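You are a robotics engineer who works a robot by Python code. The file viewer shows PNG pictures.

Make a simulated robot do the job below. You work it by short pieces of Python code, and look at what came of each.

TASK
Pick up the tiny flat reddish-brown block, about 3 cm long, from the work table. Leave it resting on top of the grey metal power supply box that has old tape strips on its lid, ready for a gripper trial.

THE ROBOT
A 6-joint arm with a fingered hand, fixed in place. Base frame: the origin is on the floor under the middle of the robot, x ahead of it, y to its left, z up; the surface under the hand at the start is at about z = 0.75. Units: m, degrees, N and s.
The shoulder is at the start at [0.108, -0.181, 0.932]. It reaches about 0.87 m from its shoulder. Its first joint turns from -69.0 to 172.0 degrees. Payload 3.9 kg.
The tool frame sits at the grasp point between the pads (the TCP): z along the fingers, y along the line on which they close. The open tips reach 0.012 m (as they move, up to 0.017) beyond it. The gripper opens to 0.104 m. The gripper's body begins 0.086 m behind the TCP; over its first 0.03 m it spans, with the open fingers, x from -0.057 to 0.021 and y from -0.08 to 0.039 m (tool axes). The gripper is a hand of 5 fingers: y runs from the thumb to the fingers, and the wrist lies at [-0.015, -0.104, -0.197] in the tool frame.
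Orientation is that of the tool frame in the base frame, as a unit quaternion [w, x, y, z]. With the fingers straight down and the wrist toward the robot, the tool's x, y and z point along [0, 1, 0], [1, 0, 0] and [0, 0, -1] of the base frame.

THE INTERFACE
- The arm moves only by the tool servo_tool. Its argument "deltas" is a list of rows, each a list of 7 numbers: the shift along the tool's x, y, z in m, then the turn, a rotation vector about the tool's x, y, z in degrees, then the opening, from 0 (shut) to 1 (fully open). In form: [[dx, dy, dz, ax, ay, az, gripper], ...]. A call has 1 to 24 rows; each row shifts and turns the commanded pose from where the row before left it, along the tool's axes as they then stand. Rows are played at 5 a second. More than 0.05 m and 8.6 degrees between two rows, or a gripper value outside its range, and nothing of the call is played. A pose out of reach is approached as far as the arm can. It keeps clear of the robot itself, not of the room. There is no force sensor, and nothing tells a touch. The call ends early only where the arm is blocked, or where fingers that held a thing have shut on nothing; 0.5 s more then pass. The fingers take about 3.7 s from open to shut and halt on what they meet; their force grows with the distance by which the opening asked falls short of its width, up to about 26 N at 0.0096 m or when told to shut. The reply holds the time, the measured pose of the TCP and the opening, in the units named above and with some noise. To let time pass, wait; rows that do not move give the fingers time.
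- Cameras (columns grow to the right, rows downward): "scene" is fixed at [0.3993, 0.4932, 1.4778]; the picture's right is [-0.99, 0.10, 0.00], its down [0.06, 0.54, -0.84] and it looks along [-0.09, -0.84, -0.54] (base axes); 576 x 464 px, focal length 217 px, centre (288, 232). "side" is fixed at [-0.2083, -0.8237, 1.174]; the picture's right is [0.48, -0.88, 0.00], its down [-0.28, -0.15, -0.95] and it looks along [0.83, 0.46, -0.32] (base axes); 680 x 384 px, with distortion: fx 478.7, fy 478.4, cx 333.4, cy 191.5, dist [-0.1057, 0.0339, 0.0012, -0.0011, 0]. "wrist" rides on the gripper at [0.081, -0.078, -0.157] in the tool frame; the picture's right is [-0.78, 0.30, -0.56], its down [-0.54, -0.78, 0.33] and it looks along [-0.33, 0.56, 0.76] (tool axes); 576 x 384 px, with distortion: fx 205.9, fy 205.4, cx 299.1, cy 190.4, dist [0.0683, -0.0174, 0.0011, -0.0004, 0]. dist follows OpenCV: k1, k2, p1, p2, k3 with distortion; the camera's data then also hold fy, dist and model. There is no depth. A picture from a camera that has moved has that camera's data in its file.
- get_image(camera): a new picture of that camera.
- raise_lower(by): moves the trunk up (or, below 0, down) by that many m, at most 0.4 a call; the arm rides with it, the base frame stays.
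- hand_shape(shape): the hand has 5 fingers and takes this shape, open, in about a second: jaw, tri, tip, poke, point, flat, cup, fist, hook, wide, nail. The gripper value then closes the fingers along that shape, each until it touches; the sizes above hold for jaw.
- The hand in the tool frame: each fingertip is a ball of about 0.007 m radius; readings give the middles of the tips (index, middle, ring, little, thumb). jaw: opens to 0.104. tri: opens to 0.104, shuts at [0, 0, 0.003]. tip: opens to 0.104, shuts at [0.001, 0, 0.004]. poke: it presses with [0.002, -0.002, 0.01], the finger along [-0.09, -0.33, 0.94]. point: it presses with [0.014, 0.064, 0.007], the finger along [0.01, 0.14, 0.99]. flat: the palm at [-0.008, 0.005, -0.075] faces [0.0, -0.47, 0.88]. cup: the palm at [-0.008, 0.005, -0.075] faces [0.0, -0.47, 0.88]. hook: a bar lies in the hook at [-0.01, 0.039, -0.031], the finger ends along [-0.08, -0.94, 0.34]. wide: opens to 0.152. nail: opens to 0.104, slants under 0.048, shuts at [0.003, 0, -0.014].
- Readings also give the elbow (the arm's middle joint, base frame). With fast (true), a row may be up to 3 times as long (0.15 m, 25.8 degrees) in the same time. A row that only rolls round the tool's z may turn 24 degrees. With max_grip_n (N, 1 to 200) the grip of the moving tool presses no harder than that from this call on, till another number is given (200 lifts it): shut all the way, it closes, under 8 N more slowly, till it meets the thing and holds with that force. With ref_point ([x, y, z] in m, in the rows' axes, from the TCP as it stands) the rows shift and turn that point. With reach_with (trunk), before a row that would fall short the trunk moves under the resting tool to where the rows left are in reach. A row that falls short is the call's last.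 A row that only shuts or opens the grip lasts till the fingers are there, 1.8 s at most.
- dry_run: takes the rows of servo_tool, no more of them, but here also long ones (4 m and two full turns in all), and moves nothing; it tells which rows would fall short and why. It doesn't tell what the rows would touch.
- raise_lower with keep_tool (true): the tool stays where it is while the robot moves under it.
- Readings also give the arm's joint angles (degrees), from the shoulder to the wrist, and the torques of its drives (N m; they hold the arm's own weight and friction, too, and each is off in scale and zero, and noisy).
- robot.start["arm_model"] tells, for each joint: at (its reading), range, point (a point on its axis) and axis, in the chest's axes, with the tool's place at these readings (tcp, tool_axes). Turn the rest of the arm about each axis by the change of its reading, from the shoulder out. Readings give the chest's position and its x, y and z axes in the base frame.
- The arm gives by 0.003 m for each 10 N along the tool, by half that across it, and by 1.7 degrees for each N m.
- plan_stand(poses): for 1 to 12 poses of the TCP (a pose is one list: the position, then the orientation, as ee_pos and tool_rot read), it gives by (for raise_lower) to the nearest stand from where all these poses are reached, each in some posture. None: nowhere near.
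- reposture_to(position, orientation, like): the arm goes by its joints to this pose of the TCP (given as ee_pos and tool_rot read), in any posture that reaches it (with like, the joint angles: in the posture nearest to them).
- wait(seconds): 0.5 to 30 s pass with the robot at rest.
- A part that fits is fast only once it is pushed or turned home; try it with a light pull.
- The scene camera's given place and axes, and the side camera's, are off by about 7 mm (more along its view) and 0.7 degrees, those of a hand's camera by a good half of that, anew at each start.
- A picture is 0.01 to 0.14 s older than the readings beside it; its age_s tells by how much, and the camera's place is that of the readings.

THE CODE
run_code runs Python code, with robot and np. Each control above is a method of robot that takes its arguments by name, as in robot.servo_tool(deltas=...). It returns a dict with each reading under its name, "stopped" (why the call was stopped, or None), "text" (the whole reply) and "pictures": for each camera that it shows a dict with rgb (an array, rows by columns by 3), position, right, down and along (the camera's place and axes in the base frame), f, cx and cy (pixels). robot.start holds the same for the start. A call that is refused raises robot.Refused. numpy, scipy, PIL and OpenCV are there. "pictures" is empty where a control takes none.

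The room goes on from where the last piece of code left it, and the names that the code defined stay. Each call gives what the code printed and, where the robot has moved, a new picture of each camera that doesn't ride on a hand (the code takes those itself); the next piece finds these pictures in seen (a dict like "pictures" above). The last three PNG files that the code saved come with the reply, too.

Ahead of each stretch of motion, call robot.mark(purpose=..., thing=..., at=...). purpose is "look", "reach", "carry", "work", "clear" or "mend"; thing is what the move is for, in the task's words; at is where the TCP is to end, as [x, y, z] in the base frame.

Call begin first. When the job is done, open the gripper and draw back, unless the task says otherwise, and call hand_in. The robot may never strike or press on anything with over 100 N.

Request:
begin()

```text
The code runs in /workdir/runs/start0.
time_s: 0.0
ee_pos: [0.265, -0.3708, 1.0511]
tool_rot: [0.0, 0.707, 0.707, -0.001]
finger_gap: 0.1037
shape: jaw
fingertips: [[0.0063, 0.0579, 0.0023], [-0.0105, 0.0581, 0.0036], [-0.0285, 0.0596, -0.0004], [-0.0429, 0.0571, -0.0194], [0.0007, -0.0591, 0.0021]]
joint angles: [92.1, 118.0, 0.0, 127.9, 130.8, -100.8, 33.3]
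joint torques: [-1.83, 4.32, -0.04, -4.06, -0.99, 0.68, 0.03]
elbow: [-0.0288, -0.4737, 1.0138]
trunk travel left (down, up): [-0.07, 0.387]
chest position: [0.0727, -0.0036, 0.9459]
chest axes: [[0.9254, 0.0016, -0.379], [-0.0002, 1.0, 0.0036], [0.379, -0.0033, 0.9254]]
at 0 s; pictures: scene, side
```

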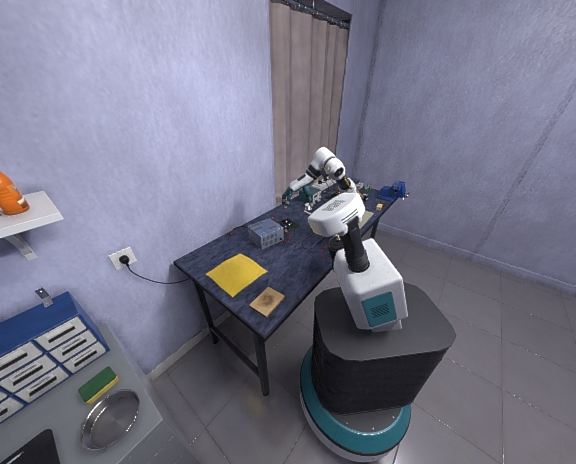

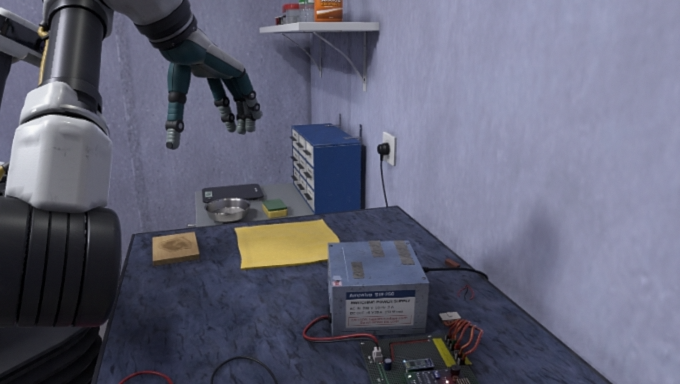

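```python
from PIL import Image
import cv2
print(robot.start.keys())
def save(name, rgb, box=None, s=3):
    im=Image.fromarray(np.asarray(rgb).astype(np.uint8))
    if box: im=im.crop(box)
    im=im.resize((int(im.width*s),int(im.height*s)),Image.BICUBIC)
    im.save(name)
P={}
for c in ['scene','side','wrist']:
    r=robot.get_image(camera=c)
    P[c]=r['pictures'][c]
    print(c,{k:v for k,v in P[c].items() if k!='rgb'})
save('a.png',P['scene']['rgb'],(160,140,420,340),5)
save('b.png',P['side']['rgb'],(280,200,580,384),4)
save('c.png',P['wrist']['rgb'],None,2)
print(robot.start['arm_model'])
```

```text
dict_keys(['stopped', 'text', 'time_s', 'ee_pos', 'tool_rot', 'finger_gap', 'shape', 'fingertips', 'joint angles', 'joint torques', 'elbow', 'trunk travel left (down, up)', 'chest position', 'chest axes', 'pictures', 'arm_model'])
scene {'position': array([0.3993, 0.4932, 1.4778]), 'right': array([-0.9947,  0.1025,  0.    ]), 'down': array([ 0.0555,  0.5387, -0.8407]), 'along': array([-0.0862, -0.8362, -0.5416]), 'f': 217.2, 'cx': 288.0, 'cy': 232.0, 'age_s': 0.072}
side {'position': array([-0.2083, -0.8237,  1.174 ]), 'right': array([ 0.484 , -0.8751,  0.    ]), 'down': array([-0.2778, -0.1536, -0.9483]), 'along': array([ 0.8298,  0.459 , -0.3174]), 'f': 478.7, 'cx': 333.4, 'cy': 191.5, 'fy': 478.4, 'dist': array([-0.1057,  0.0339,  0.0012, -0.0011,  0.    ]), 'model': 'radial', 'age_s': 0.057}
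wrist {'position': array([ 0.1878, -0.2897,  1.2067]), 'right': array([ 0.2976, -0.7756,  0.5567]), 'down': array([-0.776 , -0.5362, -0.332 ]), 'along': array([ 0.556 , -0.3332, -0.7614]), 'f': 205.9, 'cx': 299.1, 'cy': 190.4, 'fy': 205.4, 'dist': array([ 0.0683, -0.0174,  0.0011, -0.0004,  0.    ]), 'model': 'radial', 'age_s': 0.038}
{'at': [92.08, 118.04, 0.0, 127.87, 130.84, -100.76, 33.29], 'range': [[-66.0, 170.0], [-23.0, 147.0], [0.0, 0.0], [2.0, 144.0], [-164.0, 164.0], [-115.0, 115.0], [-172.0, 172.0]], 'point': [[0.0383, -0.1082, 0.001], [0.0382, -0.1779, 0.0013], [-0.0086, -0.2655, -0.0002], [-0.1188, -0.4697, 0.0263], [-0.1054, -0.4377, 0.1216], [-0.0348, -0.377, 0.3155], [0.0125, -0.3773, 0.2875]], 'axis': [[-0.0014, -1.0, 0.0034], [0.0375, -0.0034, -0.9993], [0.0, 0.0, 0.0], [-0.8813, 0.4712, -0.0347], [0.2595, 0.5442, 0.7978], [0.2776, -0.8333, 0.4781], [0.8603, -0.0059, -0.5098]], 'slides': [False, False, False, False, False, False, False], 'tcp': [0.1368, -0.3634, 0.1727], 'tool_axes': [[0.0027, 1.0, -0.007], [0.9249, 0.0002, 0.3802], [0.3802, -0.0075, -0.9249]]}
at 0 s; pictures: a.png, b.png, c.png
```

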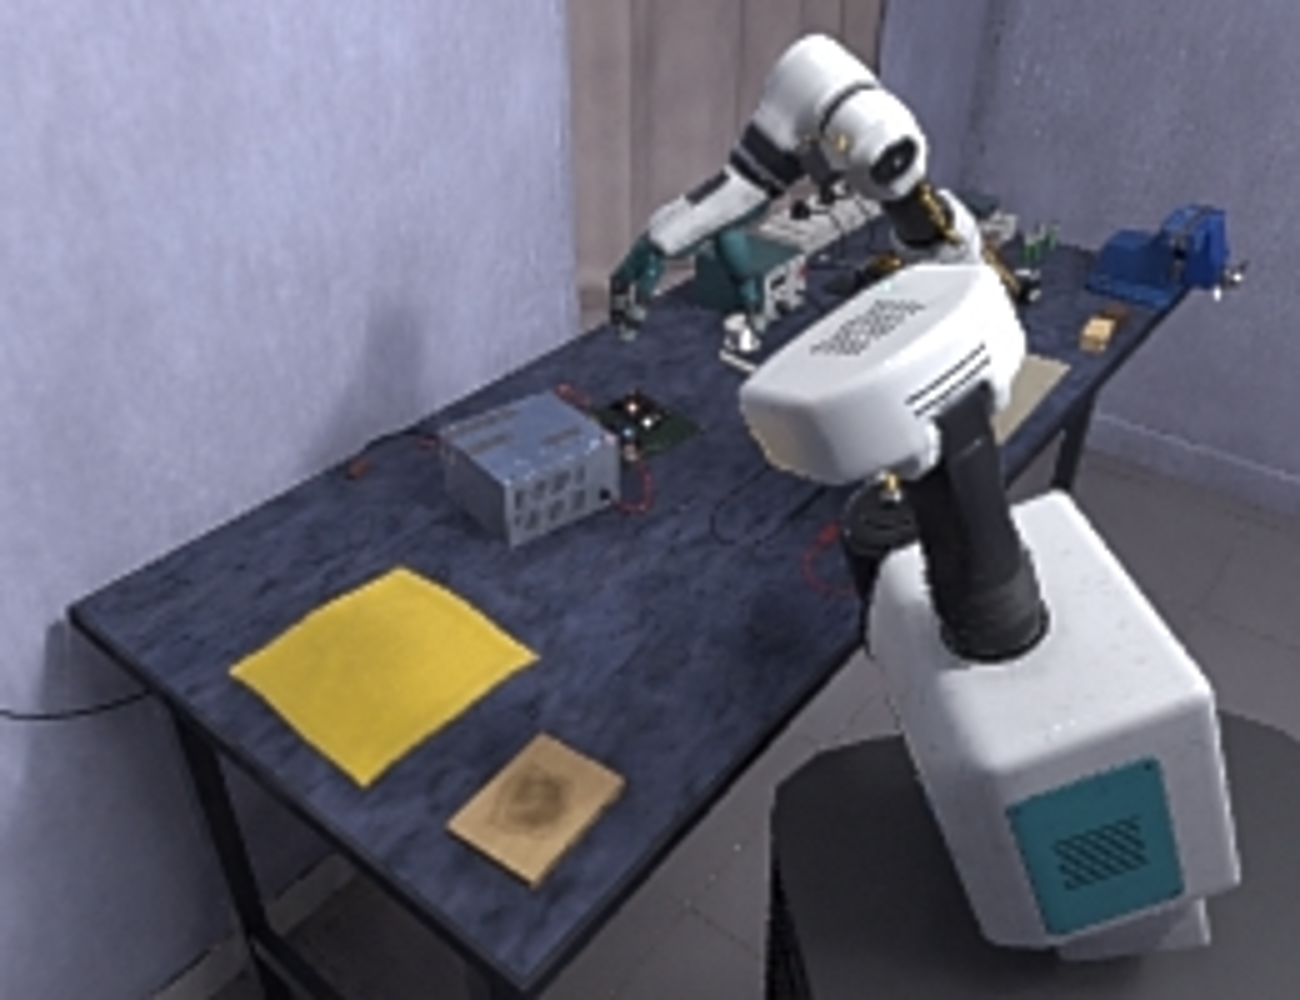

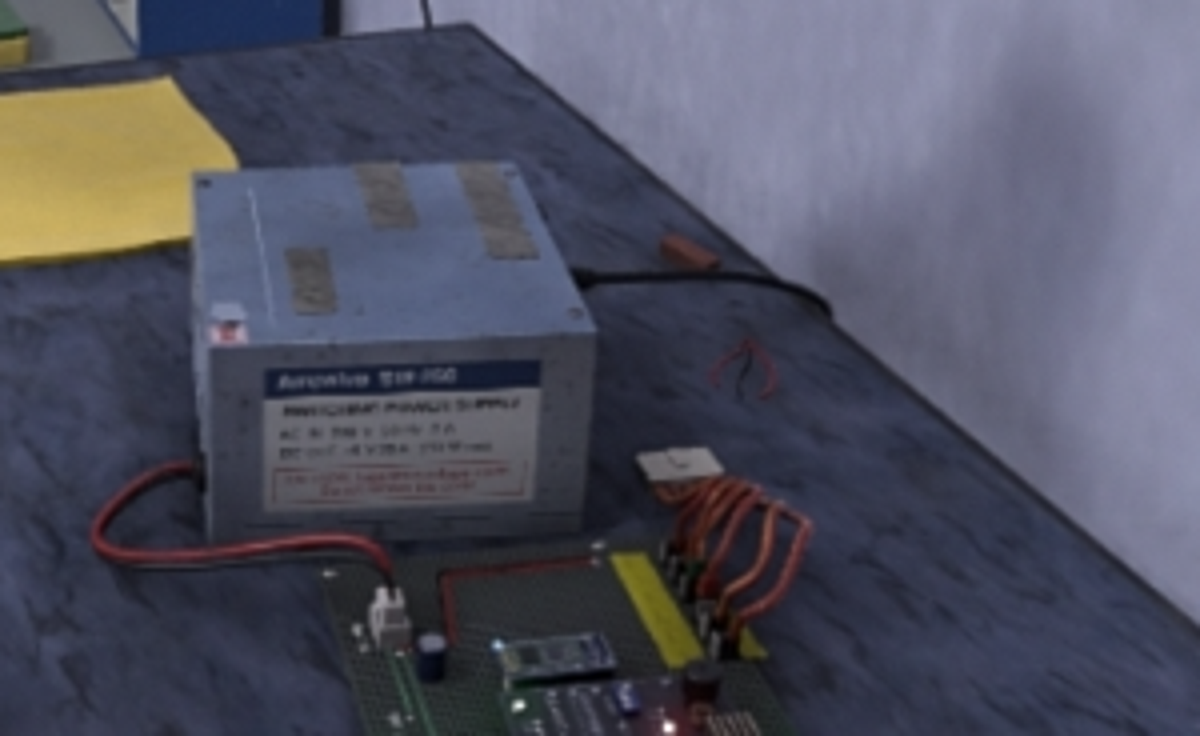

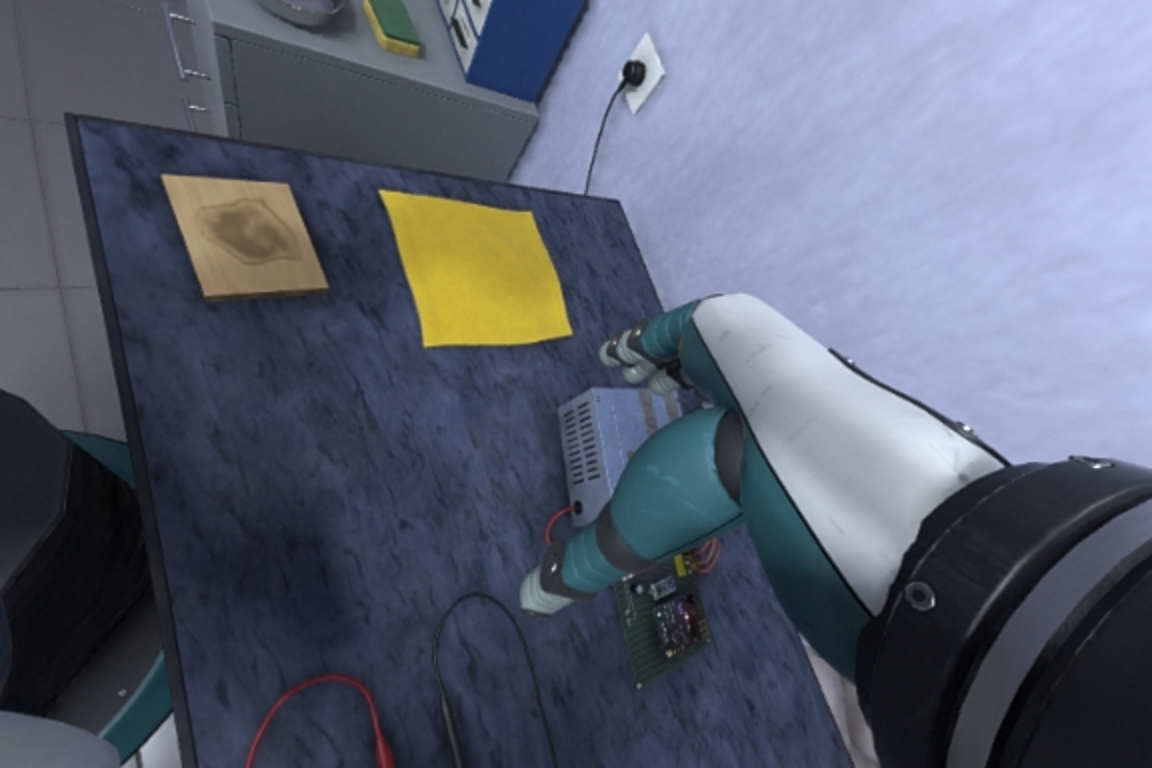

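```python
def ray(p,u,v):
    K=np.array([[p['f'],0,p['cx']],[0,p.get('fy',p['f']),p['cy']],[0,0,1.]])
    d=np.array(p.get('dist',np.zeros(5)),float)
    n=cv2.undistortPointsIter(np.array([[[u,v]]],float),K,d,None,None,(3,100,1e-9))[0,0]
    r=n[0]*np.array(p['right'])+n[1]*np.array(p['down'])+np.array(p['along'])
    return np.array(p['position']),r/np.linalg.norm(r)
def onz(p,u,v,z):
    o,r=ray(p,u,v); return o+r*(z-o[2])/r[2]
def tri(obs):
    A=np.zeros((3,3));b=np.zeros(3);rs=[ray(*o) for o in obs]
    for o,r in rs:
        M=np.eye(3)-np.outer(r,r);A+=M;b+=M@o
    x=np.linalg.solve(A,b)
    return x,[round(float(np.linalg.norm(np.cross(x-o,r))),4) for o,r in rs]
def proj(p,X):
    X=np.atleast_2d(X)-np.array(p['position'])
    R=np.array([p['right'],p['down'],p['along']])
    K=np.array([[p['f'],0,p['cx']],[0,p.get('fy',p['f']),p['cy']],[0,0,1.]])
    return cv2.projectPoints((X@R.T).astype(float),np.zeros(3),np.zeros(3),K,np.array(p.get('dist',np.zeros(5)),float))[0][:,0]
def avg(c,n=8):
    ps=[robot.get_image(camera=c)['pictures'][c] for i in range(n)]
    p=dict(ps[-1]); p['rgb']=np.mean([q['rgb'] for q in ps],0)
    for k in ['position','right','down','along']: p[k]=np.mean([q[k] for q in ps],0)
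    return p
np.set_printoptions(precision=4,suppress=True)
P={c:avg(c) for c in ['scene','side','wrist']}
def br(x,g=1.5): return np.clip(x*g,0,255)
save('a.png',br(P['scene']['rgb']),(215,205,305,260),14)
save('b.png',br(P['side']['rgb']),(420,245,500,305),14)
save('c.png',br(P['scene']['rgb']),(330,170,420,230),12)
print(tri([(P['side'],452,262.5),(P['scene'],231.3,233)]))
print(onz(P['side'],452,262.5,.755),onz(P['scene'],231.3,233,.755))
```

```text
(array([ 0.6232, -0.6283,  0.7604]), [0.0063, 0.0063])
[ 0.6212 -0.6256  0.755 ] [ 0.6295 -0.647   0.755 ]
at 0 s; pictures: a.png, b.png, c.png
```

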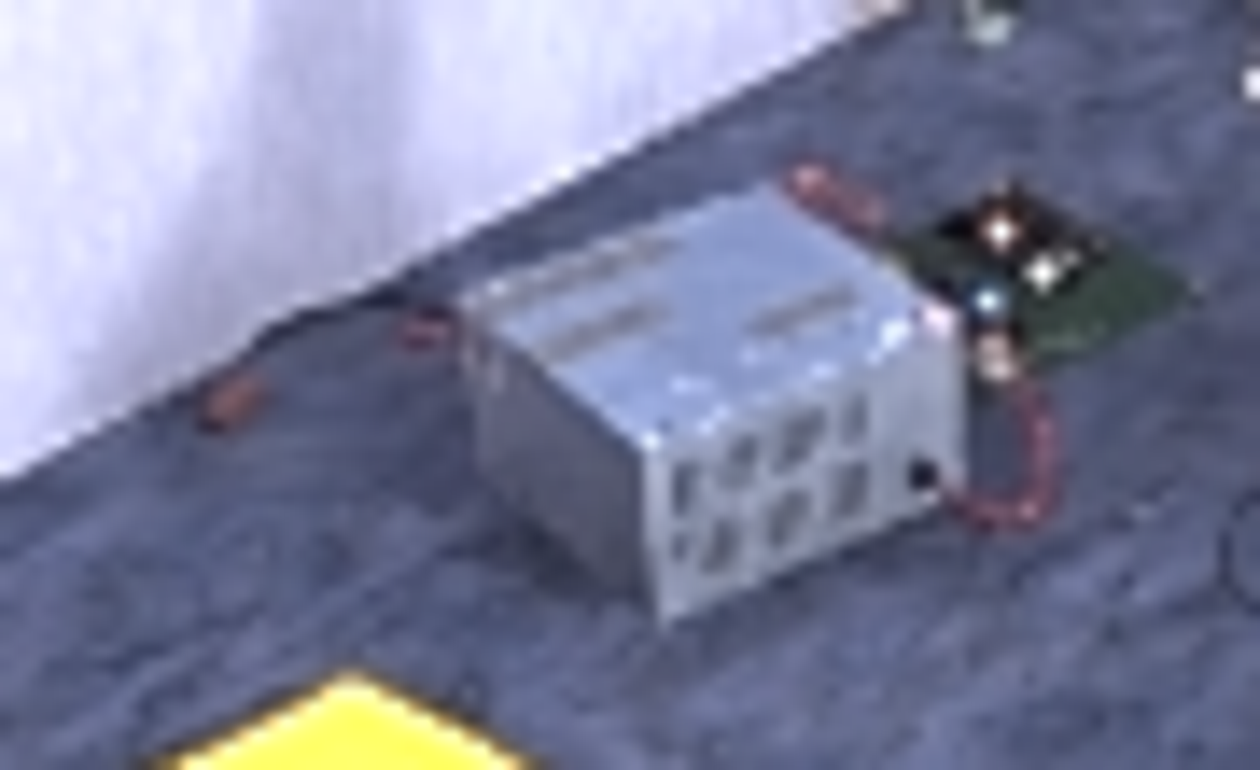

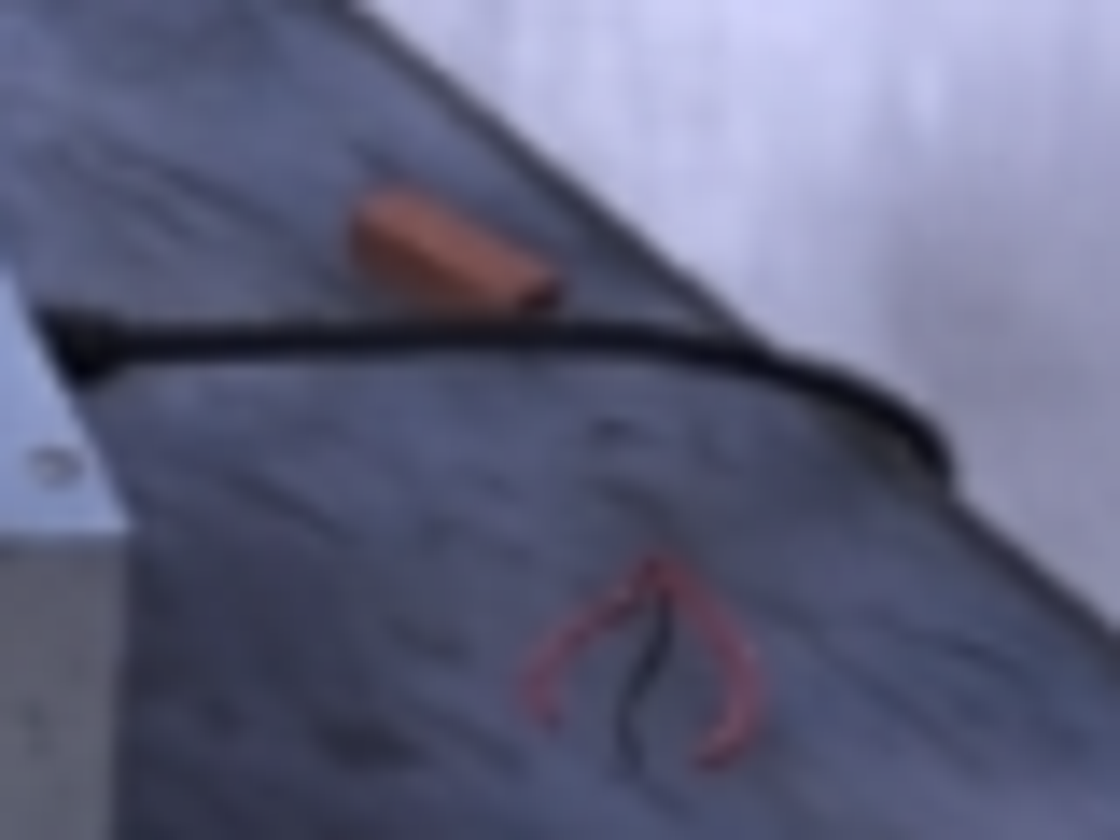

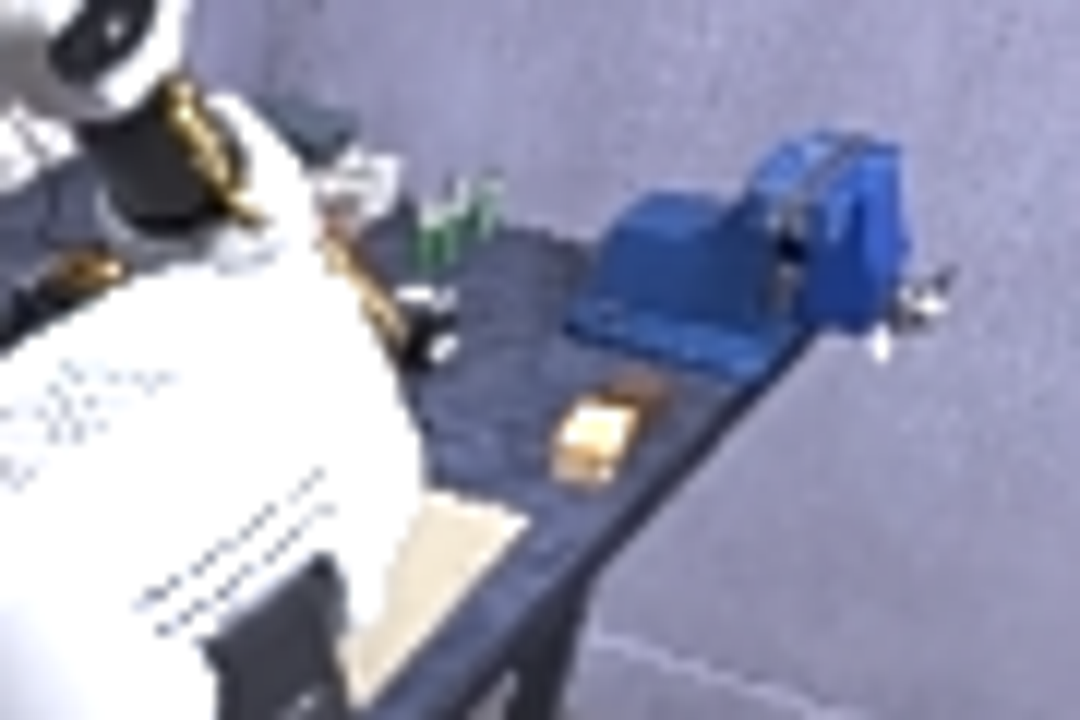

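```python
S,C,W=P['side'],P['scene'],P['wrist']
def sb(X,Y): return (S,280+X/4,200+Y/4)
def sc(X,Y): return (C,215+X/14,205+Y/14)
def sc5(X,Y): return (C,160+X/5,140+Y/5)
def w2(X,Y): return (W,X/2,Y/2)
pts={
'box top A':[sb(192,174),sc(648,443),w2(592,389)],
'box top B':[sb(513,162),sc(458,305)],
'box top C':[sb(596,332),sc(770,183)],
'box top D':[sb(209,347),sc(962,318)],
'table far corner':[sb(472,25),sc5(68,608),w2(620,200)],
'table near corner':[(S,132.5,234.5),sc5(522,992),w2(65,113)],
'cloth1':[sb(171,77),sc5(230,670),w2(532,211)],
'cloth2':[(S,234.5,228),sc5(364,787),w2(380,190)],
'cloth3':[(S,241.5,267.5),sc5(538,657),w2(424,346)],
'socket':[(S,383,149),(C,124,259.5),w2(633,73)],
'socket c':[(S,394.5,135.5),(C,107.5,255),w2(647,33)],
}
for k,v in pts.items(): print(k,*tri(v))
def s14(X,Y): return (S,420+X/14,245+Y/14)
for k,(X,Y) in {'e1':(365,5),'e2':(745,325),'e3':(1115,625)}.items(): print(k,onz(*s14(X,Y),.75))
for X,Y in [(352,212),(400,186),(560,275),(512,298)]: print('top',onz(*s14(X,Y),.76))
for X,Y in [(355,262),(556,310)]: print('bot',onz(*s14(X,Y),.75))
print(onz(C,383,203,.755))
# top view
def topview(p,z,x0,x1,y0,y1,res):
    xs=np.arange(x0,x1,res);ys=np.arange(y1,y0,-res)
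    XX,YY=np.meshgrid(xs,ys)
    uv=proj(p,np.stack([XX.ravel(),YY.ravel(),np.full(XX.size,z)],1)).reshape(*XX.shape,2).astype(np.float32)-0.5
    im=cv2.remap(br(p['rgb']).astype(np.uint8),uv[...,0],uv[...,1],cv2.INTER_CUBIC)
    return im
def grid(im,x0,x1,y0,y1,res,st):
    im=im.copy()
    for x in np.arange(np.ceil(x0/st)*st,x1,st):
        u=int((x-x0)/res);cv2.line(im,(u,0),(u,im.shape[0]),(0,255,0),1);cv2.putText(im,'%.2f'%x,(u+2,12),0,.4,(255,255,0))
    for y in np.arange(np.ceil(y0/st)*st,y1,st):
        v=int((y1-y)/res);cv2.line(im,(0,v),(im.shape[1],v),(0,255,0),1);cv2.putText(im,'%.2f'%y,(2,v-2),0,.4,(255,255,0))
    return im
a=(0.1,1.0,-0.9,-0.1,.001)
Image.fromarray(grid(topview(S,.75,*a),*a,.1)).save('a.png')
Image.fromarray(grid(topview(C,.75,*a),*a,.1)).save('b.png')
save('c.png',S['rgb'],None,2)
```

```text
box top A [ 0.4418 -0.4537  0.8363] [0.0059, 0.0073, 0.0057]
box top B [ 0.5169 -0.5728  0.8343] [0.0032, 0.0032]
box top C [ 0.3874 -0.6536  0.8375] [0.0043, 0.0043]
box top D [ 0.314  -0.5367  0.8366] [0.0047, 0.0047]
table far corner [ 0.8915 -0.4048  0.7495] [0.0059, 0.0054, 0.0066]
table near corner [0.4342 0.0518 0.7482] [0.0069, 0.005, 0.0055]
cloth1 [ 0.705  -0.2889  0.7565] [0.0059, 0.005, 0.0054]
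cloth2 [ 0.5645 -0.1385  0.7545] [0.0054, 0.0042, 0.0044]
cloth3 [ 0.4173 -0.2779  0.7558] [0.0051, 0.0048, 0.0054]
socket [ 1.0312 -0.2998  0.86  ] [0.0051, 0.0081, 0.0056]
socket c [ 1.0913 -0.2971  0.8906] [0.0145, 0.0096, 0.0194]
e1 [ 0.7029 -0.5902  0.75  ]
e2 [ 0.6267 -0.6659  0.75  ]
e3 [ 0.5678 -0.7269  0.75  ]
top [ 0.6148 -0.6135  0.76  ]
top [ 0.6257 -0.6171  0.76  ]
top [ 0.6097 -0.6439  0.76  ]
top [ 0.6    -0.6399  0.76  ]
bot [ 0.6199 -0.6132  0.75  ]
bot [ 0.6189 -0.6418  0.75  ]
[-0.4907 -0.9601  0.755 ]
at 0 s; pictures: a.png, b.png, c.png
```

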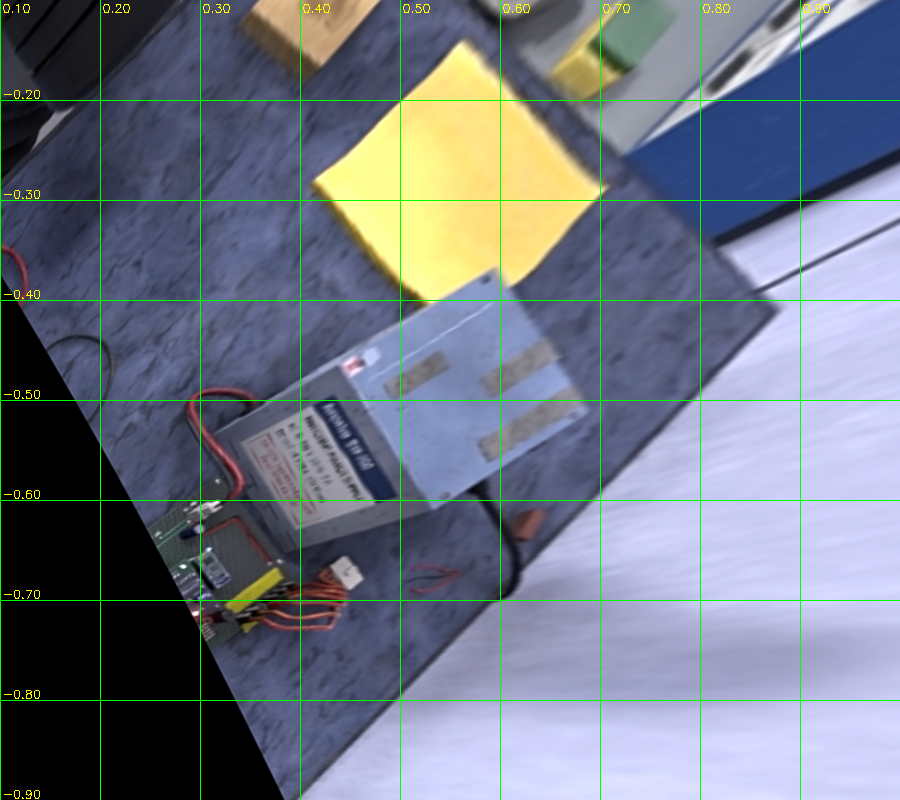

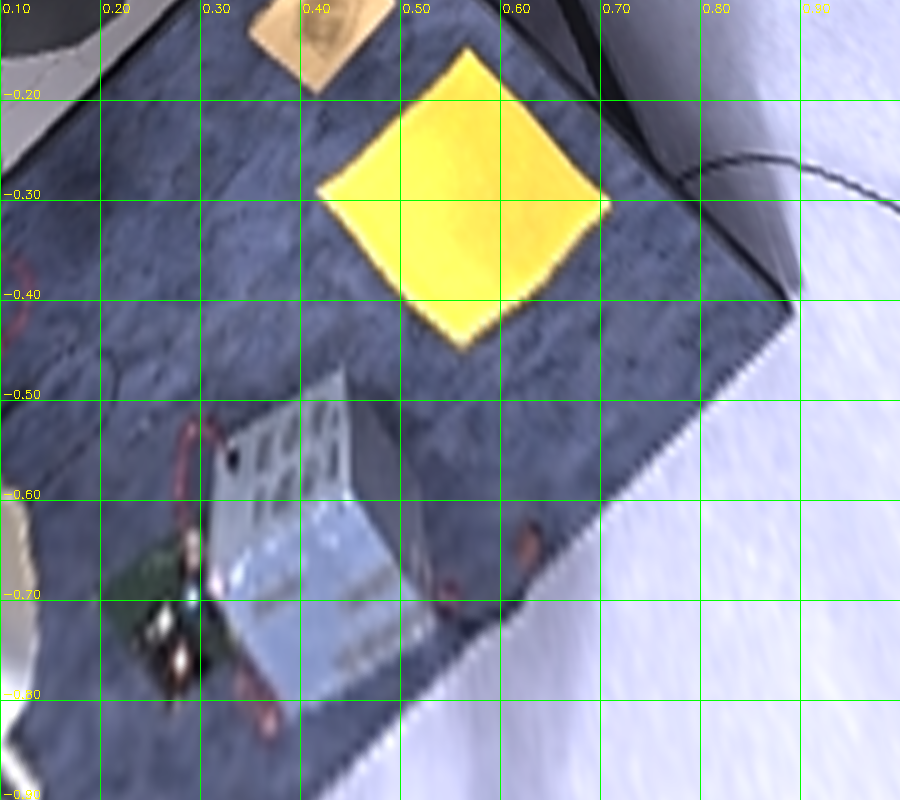

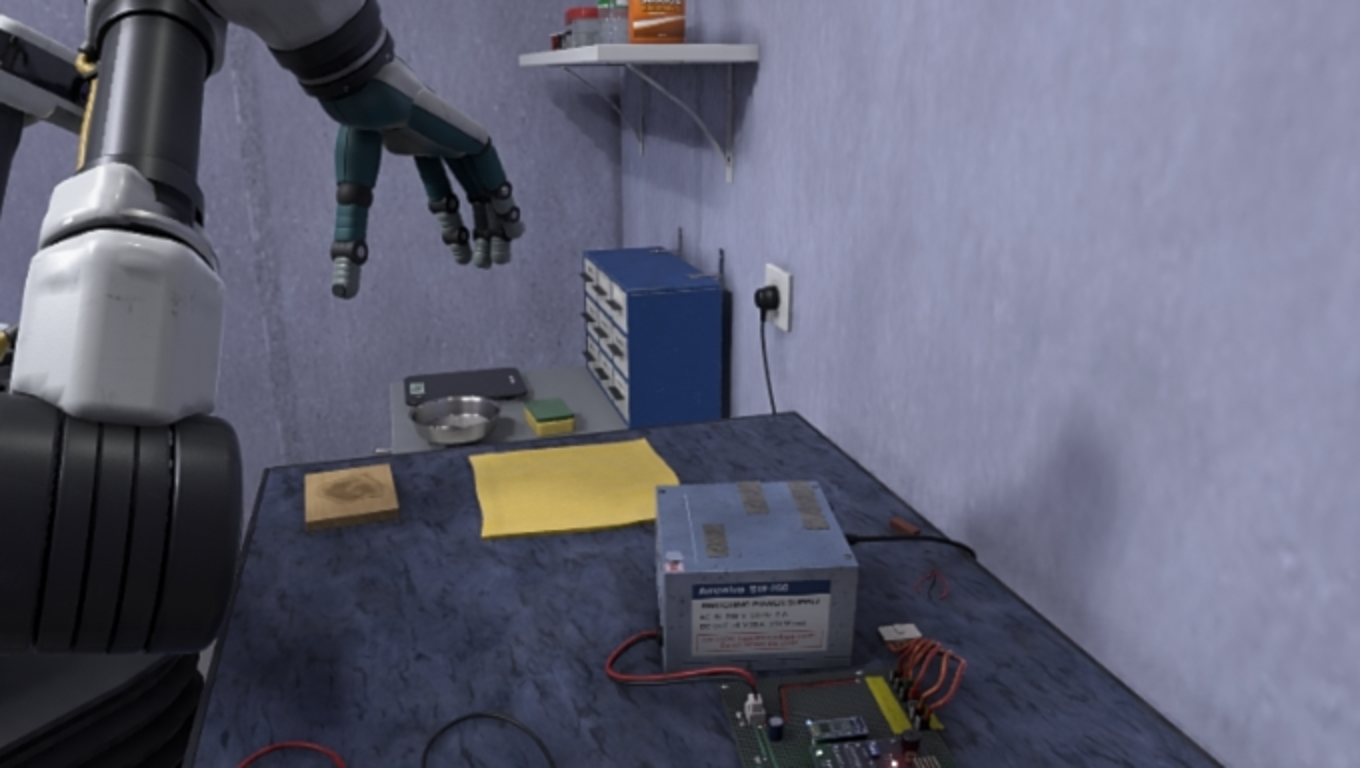

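```python
def crop(p,box,s,g=1.0):
    im=Image.fromarray(br(p['rgb'],g).astype(np.uint8)).crop(box); return im.resize((im.width*s,im.height*s),Image.BICUBIC)
im=Image.new('RGB',(1500,500))
im.paste(crop(S,(365,125,415,175),10),(0,0));im.paste(crop(C,(98,235,148,285),10),(500,0));im.paste(crop(W,(295,10,345,60),10),(1000,0));im.save('a.png')
save('b.png',C['rgb'],(130,250,300,410),6)
from scipy.spatial.transform import Rotation as Rot
def Rdown(th):
    t=np.radians(th);y=np.array([np.cos(t),np.sin(t),0]);z=np.array([0,0,-1.]);return np.stack([np.cross(y,z),y,z],1)
def q_of(R):
    q=Rot.from_matrix(R).as_quat();return [q[3],q[0],q[1],q[2]]
def R_of(q): return Rot.from_quat([q[1],q[2],q[3],q[0]]).as_matrix()
print(robot.plan_stand(poses=[[0.62,-0.628,0.745]+q_of(Rdown(-28)),[0.62,-0.628,0.88]+q_of(Rdown(-28)),[0.415,-0.555,0.84]+q_of(Rdown(-28))])['text'])
```

```text
by: None
at 0 s; pictures: scene, side, a.png, b.png
```

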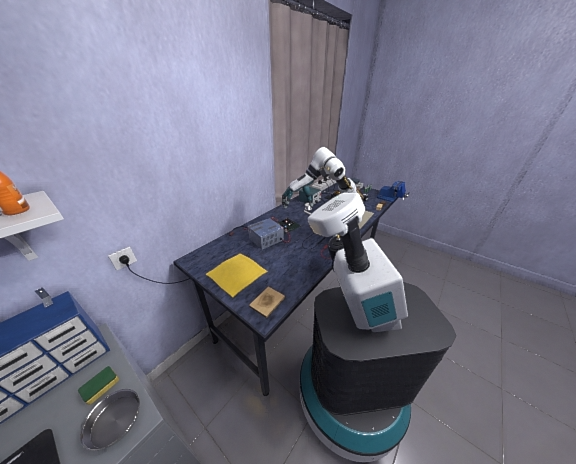

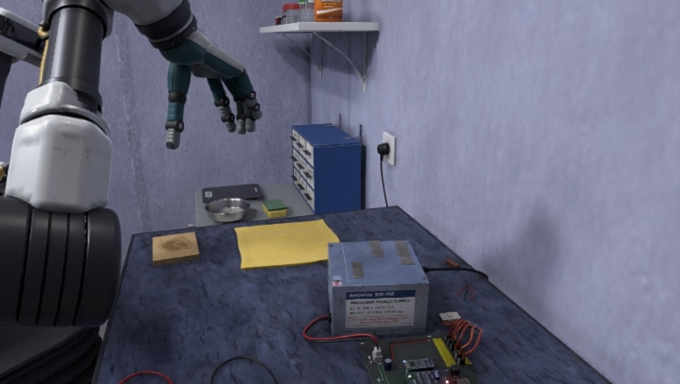

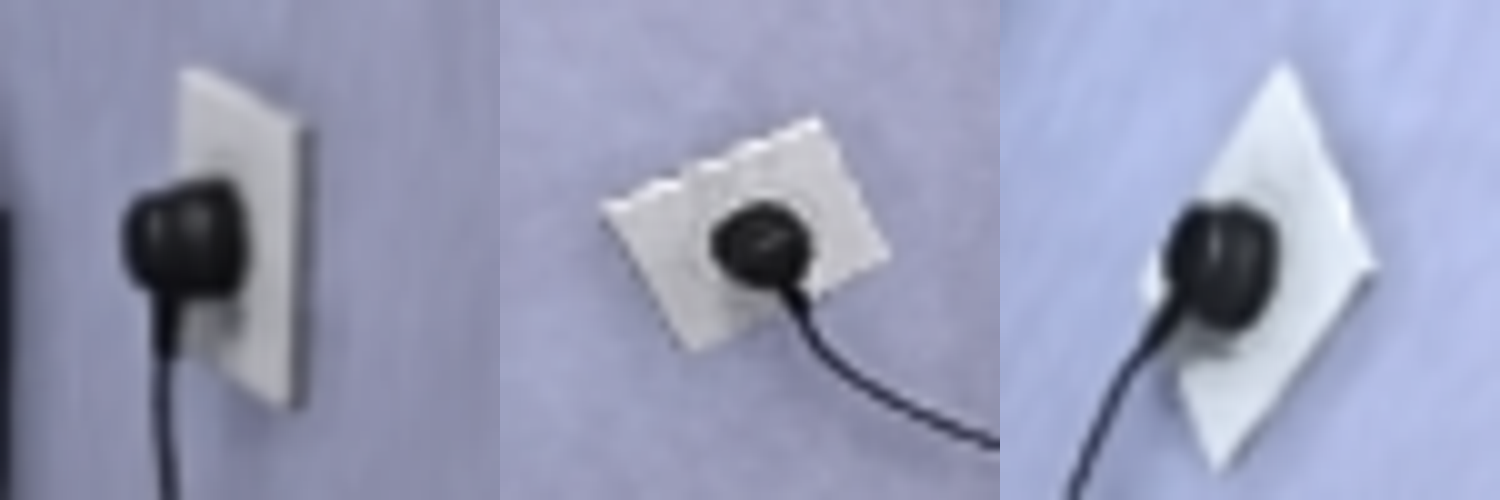

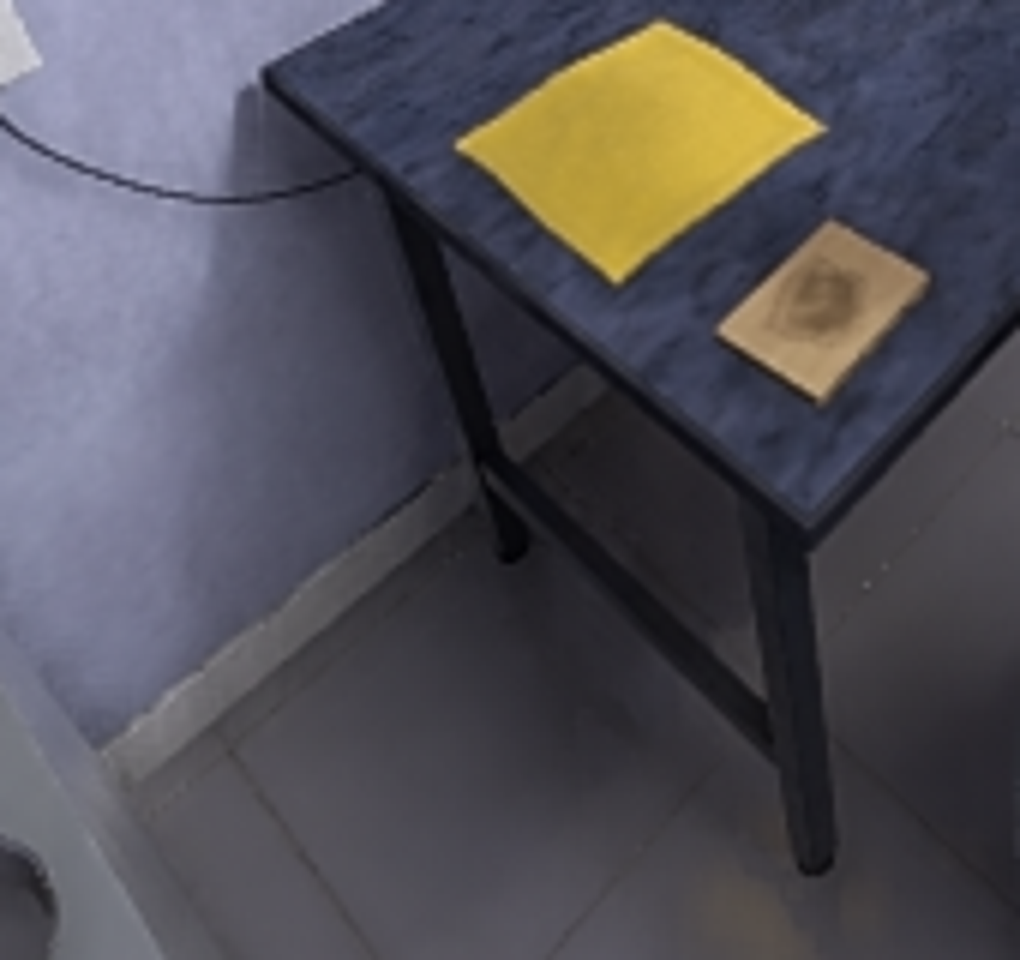

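```python
n=np.array([.7071,-.7071,0])
def a1(X,Y):return (S,365+X/10,125+Y/10)
def a2(X,Y):return (C,98+(X-500)/10,235+Y/10)
def a3(X,Y):return (W,295+(X-1000)/10,10+Y/10)
pts.pop('socket c')
pts['s1']=[a1(180,68),a2(600,207),a3(1283,58)]
pts['s2']=[a1(300,122),a2(820,118),a3(1378,268)]
pts['s3']=[a1(290,410),a2(892,258),a3(1218,473)]
for k in ['s1','s2','s3']:
    x,e=tri(pts[k]);print(k,x,e,x@n)
for X,Y in [(135,790),(470,505)]:
    x=onz(C,130+X/6,250+Y/6,0);print(x,x@n)
def Rt(th,lean=0,side=0):
    # lean>0: fingers point forward (along +y)
    return Rdown(th)@Rot.from_rotvec(np.radians([-lean,side,0])).as_matrix()
print(Rt(-28,10))
for pos in [[0.62,-0.628,0.745],[0.62,-0.628,0.80],[0.62,-0.628,0.88],[0.415,-0.555,0.84]]:
    for lean in [0,5,10,20,30]:
        print(pos,lean,[robot.plan_stand(poses=[pos+q_of(Rt(th,lean))]).get('by') for th in [-28]])
```

```text
s1 [ 1.0699 -0.2812  0.9013] [0.005, 0.0063, 0.005] 0.9553843397795428
s2 [ 1.0135 -0.3414  0.9008] [0.004, 0.0042, 0.0042] 0.958091938502669
s3 [ 1.0126 -0.3411  0.8189] [0.0051, 0.0056, 0.0062] 0.9572110251871497
[ 1.1542 -0.2042  0.    ] 0.9604919328849153
[ 0.8799 -0.4852  0.    ] 0.9652903912387235
[[ 0.4695  0.8695  0.1533]
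 [ 0.8829 -0.4623 -0.0815]
 [ 0.      0.1736 -0.9848]]
[0.62, -0.628, 0.745] 0 [0.0]
[0.62, -0.628, 0.745] 5 [0.0]
[0.62, -0.628, 0.745] 10 [0.0]
[0.62, -0.628, 0.745] 20 [0.0]
[0.62, -0.628, 0.745] 30 [0.0]
[0.62, -0.628, 0.8] 0 [0.0]
[0.62, -0.628, 0.8] 5 [0.0]
[0.62, -0.628, 0.8] 10 [0.0]
[0.62, -0.628, 0.8] 20 [0.0]
[0.62, -0.628, 0.8] 30 [0.0]
[0.62, -0.628, 0.88] 0 [0.0]
[0.62, -0.628, 0.88] 5 [0.0]
[0.62, -0.628, 0.88] 10 [0.0]
[0.62, -0.628, 0.88] 20 [0.0]
[0.62, -0.628, 0.88] 30 [0.0]
[0.415, -0.555, 0.84] 0 [0.3]
[0.415, -0.555, 0.84] 5 [0.3]
[0.415, -0.555, 0.84] 10 [0.3]
[0.415, -0.555, 0.84] 20 [0.3]
[0.415, -0.555, 0.84] 30 [0.3]
at 0 s; pictures: scene, side
```

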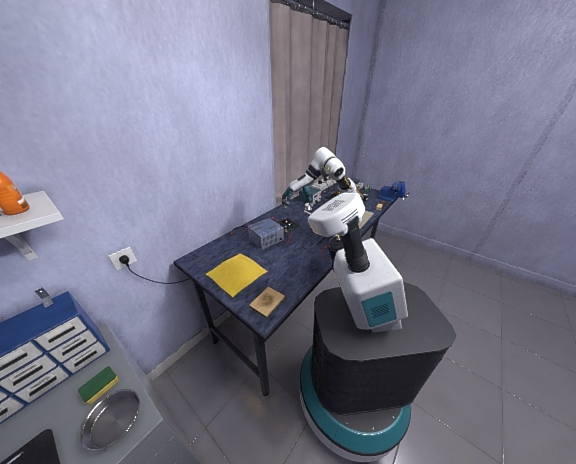

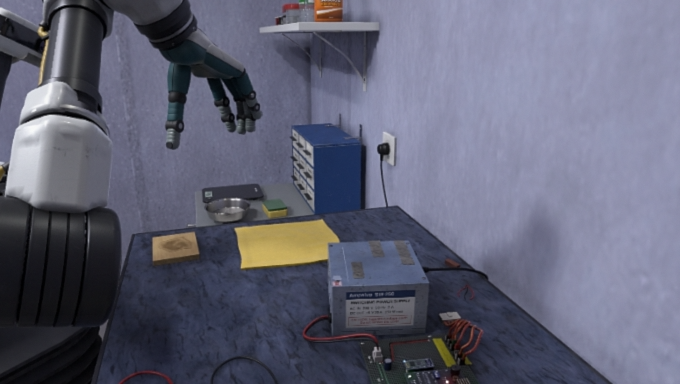

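```python
def rows_between(p0,R0,wps):
    rows=[];p=np.array(p0,float);R=R0
    for (p1,R1,g) in wps:
        d=R.T@(np.array(p1)-p);rv=Rot.from_matrix(R.T@R1).as_rotvec(degrees=True)
        rows.append([*map(float,d),*map(float,rv),float(g)]);p=np.array(p1,float);R=R1
    return rows
st=robot.start
p0=np.array(st['ee_pos']);R0=R_of(st['tool_rot'])
Rg=Rdown(-28)
wps=[([0.6,-0.62,0.88],Rg,.3),([0.62,-0.628,0.75],Rg,.3),([0.62,-0.628,0.88],Rg,.3),([0.45,-0.565,0.88],Rg,.3),([0.45,-0.565,0.84],Rg,.3),([0.415,-0.555,0.84],Rg,.3),([0.415,-0.555,0.95],Rg,.3)]
r=robot.dry_run(deltas=rows_between(p0,R0,wps));print({k:v for k,v in r.items() if k!='pictures'})
for pos in [[0.415,-0.555,0.84],[0.415,-0.555,0.86],[0.415,-0.555,0.90],[0.44,-0.555,0.84],[0.46,-0.57,0.84],[0.41,-0.59,0.84]]:
    print(pos,[robot.plan_stand(poses=[pos+q_of(Rt(th,0))]).get('by') for th in [-60,-28,-10,0,20,40]])
```

```text
{'stopped': None, 'text': 'would fall short: row 1, 2, 3, 4, 5, 6, 7 (row 1: joint 5 at its end (1 is at the shoulder); short by 0.429 m and 26.0 degrees; the last pose is in reach with the trunk moved by -0.05 m; with reach_with the robot looks for a place from which the rows are in reach)\nfingertips at the last pose, as now bent (base frame): [[0.469, -0.575, 0.949], [0.462, -0.591, 0.948], [0.454, -0.606, 0.952], [0.445, -0.618, 0.971], [0.363, -0.526, 0.95]]', 'would fall short': 'row 1, 2, 3, 4, 5, 6, 7 (row 1: joint 5 at its end (1 is at the shoulder); short by 0.429 m and 26.0 degrees; the last pose is in reach with the trunk moved by -0.05 m; with reach_with the robot looks for a place from which the rows are in reach)', 'fingertips at the last pose, as now bent (base frame)': [[0.469, -0.575, 0.949], [0.462, -0.591, 0.948], [0.454, -0.606, 0.952], [0.445, -0.618, 0.971],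 [0.363, -0.526, 0.95]]}
[0.415, -0.555, 0.84] [0.2, 0.3, 0.3, 0.3, 0.3, 0.2]
[0.415, -0.555, 0.86] [0.2, 0.3, 0.3, 0.3, 0.3, 0.2]
[0.415, -0.555, 0.9] [0.3, 0.3, 0.3, 0.3, 0.3, 0.2]
[0.44, -0.555, 0.84] [0.2, 0.3, 0.3, 0.3, 0.2, 0.2]
[0.46, -0.57, 0.84] [0.2, 0.2, 0.2, 0.2, 0.2, 0.1]
[0.41, -0.59, 0.84] [0.2, 0.3, 0.3, 0.3, 0.2, 0.2]
at 0 s; pictures: scene, side
```

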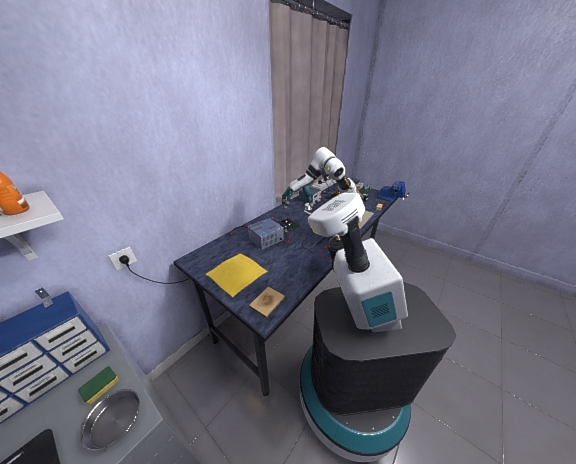

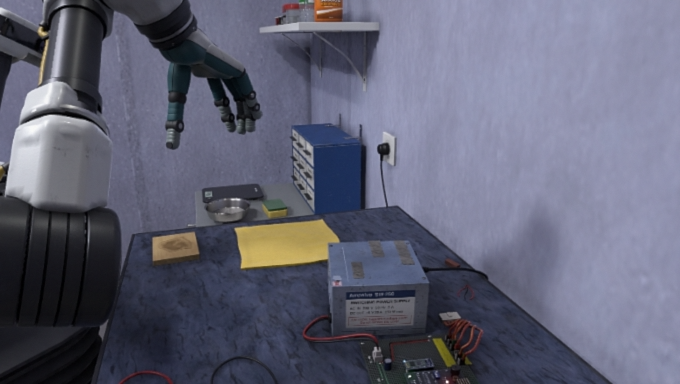

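```python
from scipy.optimize import least_squares
am=st['arm_model'];q0=np.array(am['at']);rng=np.array(am['range']);PT=np.array(am['point']);AX=np.array(am['axis'])
ch0=(np.array(st['chest position']),np.array(st['chest axes']).T)
idx=[0,1,3,4,5,6]
def fk(q,ch=ch0,full=False):
    R=np.eye(3);t=np.zeros(3);ps=[]
    for i in range(7):
        ps.append(R@PT[i]+t)
        if i==2: continue
        Ri=Rot.from_rotvec(AX[i]/np.linalg.norm(AX[i])*np.radians(q[i]-q0[i])).as_matrix()
        t=t+R@(PT[i]-Ri@PT[i]);R=R@Ri
    p=R@np.array(am['tcp'])+t;Rt_=R@np.array(am['tool_axes']).T
    out=(ch[0]+ch[1]@p,ch[1]@Rt_)
    if full: return out+([ch[0]+ch[1]@x for x in ps],)
    return out
print(fk(q0,full=True))
def ik(p,R,qs,ch=ch0,lim=True):
    def f(x):
        q=np.zeros(7);q[idx]=x;pp,RR=fk(q,ch)
        return np.r_[(pp-p)*5,Rot.from_matrix(R.T@RR).as_rotvec()]
    if lim: s=least_squares(f,np.clip(np.array(qs)[idx],rng[idx,0]+.01,rng[idx,1]-.01),bounds=(rng[idx,0],rng[idx,1]),max_nfev=60)
    else: s=least_squares(f,np.array(qs)[idx],max_nfev=60)
    q=np.zeros(7);q[idx]=s.x;return q,np.linalg.norm(s.fun)
def allik(p,R,ch=ch0,N=25):
    out=[];g=np.random.default_rng(0)
    for i in range(N):
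        q,e=ik(np.array(p),R,g.uniform(rng[:,0],rng[:,1]),ch)
        if e<1e-3 and not any(np.abs(q-o).max()<2 for o in out): out.append(q)
    return out
for p,R in [(p0,R0),([0.62,-0.628,0.75],Rg),([0.62,-0.628,0.88],Rg),([0.45,-0.565,0.84],Rg)]:
    print(p)
    for q in allik(p,R): print('  ',q.round(1),'elbow',fk(q,full=True)[2][3])
```

```text
(array([ 0.2648, -0.3674,  1.0526]), array([[-0.0004,  1.    ,  0.0013],
       [ 1.    ,  0.0004, -0.0038],
       [-0.0039,  0.0013, -1.    ]]), [array([ 0.1085, -0.1117,  0.9319]), array([ 0.1086, -0.1814,  0.932 ]), array([ 0.0647, -0.2691,  0.948 ]), array([-0.0272, -0.4736,  1.0136]), array([ 0.0213, -0.4419,  1.0968]), array([ 0.1601, -0.3817,  1.2497]), array([ 0.1933, -0.3818,  1.2059])])
[ 0.265  -0.3708  1.0511]
   [  89.1  104.2    0.   107.   -67.5  114.6 -161.9] elbow [ 0.0458 -0.5023  0.9912]
   [  93.8  114.7    0.   127.8  129.6 -103.9   34.9] elbow [-0.0129 -0.4822  1.004 ]
[0.62, -0.628, 0.75]
   [-24.2 121.1   0.   52.8 -32.8  32.2 170. ] elbow [ 0.2532 -0.4647  1.0284]
   [ 70.5  48.1   0.   67.2  30.3 -84.4   7.2] elbow [ 0.2935 -0.4276  0.8071]
   [-20.3 128.7   0.   72.4 120.3 -24.4  26.2] elbow [ 0.2705 -0.4396  1.0644]
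[0.62, -0.628, 0.88]
   [-14.5 126.1   0.   43.9 -34.4  49.2 169.8] elbow [ 0.2492 -0.4488  1.0704]
   [  97.6   54.5    0.    45.8 -155.3   90.5  166.6] elbow [ 0.3022 -0.4508  0.9124]
   [-11.2 134.9   0.   62.3 135.2 -41.2  12.4] elbow [ 0.2623 -0.4157  1.1106]
   [ 96.   42.9   0.   56.1  17.1 -96.1  -2.5] elbow [ 0.3497 -0.4068  0.8931]
[0.45, -0.565, 0.84]
at 0 s; pictures: none, as the robot has not moved
```

```python
import time
AXn=AX/np.maximum(np.linalg.norm(AX,axis=1,keepdims=True),1e-9)
Ks=[np.array([[0,-a[2],a[1]],[a[2],0,-a[0]],[-a[1],a[0],0]]) for a in AXn]
TCP=np.array(am['tcp']);TA=np.array(am['tool_axes']).T
def fkj(q,ch=ch0):
    R=ch[1].copy();t=ch[0].copy();ps=[];ax=[]
    for i in idx:
        ps.append(R@PT[i]+t);ax.append(R@AXn[i])
        a=np.radians(q[i]-q0[i]);Ri=np.eye(3)+np.sin(a)*Ks[i]+(1-np.cos(a))*Ks[i]@Ks[i]
        t=t+R@(PT[i]-Ri@PT[i]);R=R@Ri
    p=R@TCP+t;ps=np.array(ps);ax=np.array(ax)
    return p,R@TA,np.vstack([np.cross(ax,p-ps).T*3,ax.T]),ps
def ik2(p,R,qs,ch=ch0,it=60):
    q=np.array(qs,float).copy()
    for k in range(it):
        pp,RR,J,_=fkj(q,ch)
        e=np.r_[(p-pp)*3,Rot.from_matrix(R@RR.T).as_rotvec()]
        if np.linalg.norm(e)<1e-4: break
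        d=J.T@np.linalg.solve(J@J.T+1e-4*np.eye(6),e);m=np.abs(d).max()
        if m>.4:d*=.4/m
        q[idx]+=np.degrees(d)
    return q,np.linalg.norm(e)
def margin(q): return min((q-rng[:,0])[idx].min(),(rng[:,1]-q)[idx].min())
def allik2(p,R,ch=ch0,N=40,m=-25):
    out=[];g=np.random.default_rng(0)
    for i in range(N):
        q,e=ik2(np.array(p),R,g.uniform(rng[:,0],rng[:,1]),ch,40)
        q=(q+180)%360-180
        if e<1e-3 and margin(q)>m and not any(np.abs(q-o).max()<2 for o in out): out.append(q)
    return out
t=time.time()
for p in [[0.415,-0.555,0.84],[0.47,-0.565,0.84]]:
  for th in [-90,-60,-28,0,30,60]:
    print(p,th)
    for q in allik2(p,Rdown(th)): print('    ',q.round(0),round(margin(q),1),fkj(q)[3][2])
print(time.time()-t)
# follow the direct path
q=q0.copy()
for s in np.linspace(0,1,11):
    q,e=ik2(p0+(np.array([0.62,-0.628,0.88])-p0)*s,Rdown(-28*s),q);print(round(s,1),q.round(0),round(e,4))
```

```text
[0.415, -0.555, 0.84] -90
[0.415, -0.555, 0.84] -60
[0.415, -0.555, 0.84] -28
[0.415, -0.555, 0.84] 0
[0.415, -0.555, 0.84] 30
[0.415, -0.555, 0.84] 60
[0.47, -0.565, 0.84] -90
     [  63.   73.    0.   94. -151.  125. -115.] -9.7 [ 0.1955 -0.4972  0.8759]
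     [ 21. 108.   0. 112.  72. -96. 111.] 19.0 [ 0.1406 -0.4956  1.0354]
     [ 16. 118.   0.  88. -99.  85. -89.] 28.7 [ 0.1543 -0.4728  1.0851]
     [  62.   52.    0.  102.    9. -133.   66.] -17.6 [ 0.2599 -0.4435  0.7948]
[0.47, -0.565, 0.84] -60
[0.47, -0.565, 0.84] -28
[0.47, -0.565, 0.84] 0
[0.47, -0.565, 0.84] 30
[0.47, -0.565, 0.84] 60
     [  1. 108.   0.  51. -27.  90.  81.] 25.1 [ 0.1727 -0.4965  1.0161]
     [  79.   68.    0.   44. -104.  121.   93.] -5.9 [ 0.2303 -0.4876  0.889 ]
     [  4. 119.   0.  62. 161. -84. -88.] 3.3 [ 0.1871 -0.4708  1.0752]
     [  72.   71.    0.   72.   96. -118.  -58.] -3.1 [ 0.2123 -0.4934  0.8834]
3.3277766704559326
0.0 [  94.  114.    0.  128.  130. -104.   35.] 0.0
0.1 [  90.  107.    0.  128.  118. -106.   37.] 0.0892
0.2 [  84.  104.    0.  127.  109. -104.   38.] 0.1256
0.3 [  78.   99.    0.  125.  102. -104.   39.] 0.1397
0.4 [  73.   95.    0.  121.   95. -104.   38.] 0.1471
0.5 [ 61.  99.   0. 116.  92. -92.  36.] 0.1097
0.6 [ 58.  92.   0. 109.  82. -92.  32.] 0.0697
0.7 [ 39. 107.   0. 101.  91. -71.  31.] 0.0
0.8 [ 21. 118.   0.  92. 101. -55.  30.] 0.0
0.9 [  6. 127.   0.  80. 115. -45.  24.] 0.0
1.0 [-11. 135.   0.  62. 135. -41.  12.] 0.0
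at 0 s; pictures: none, as the robot has not moved
```

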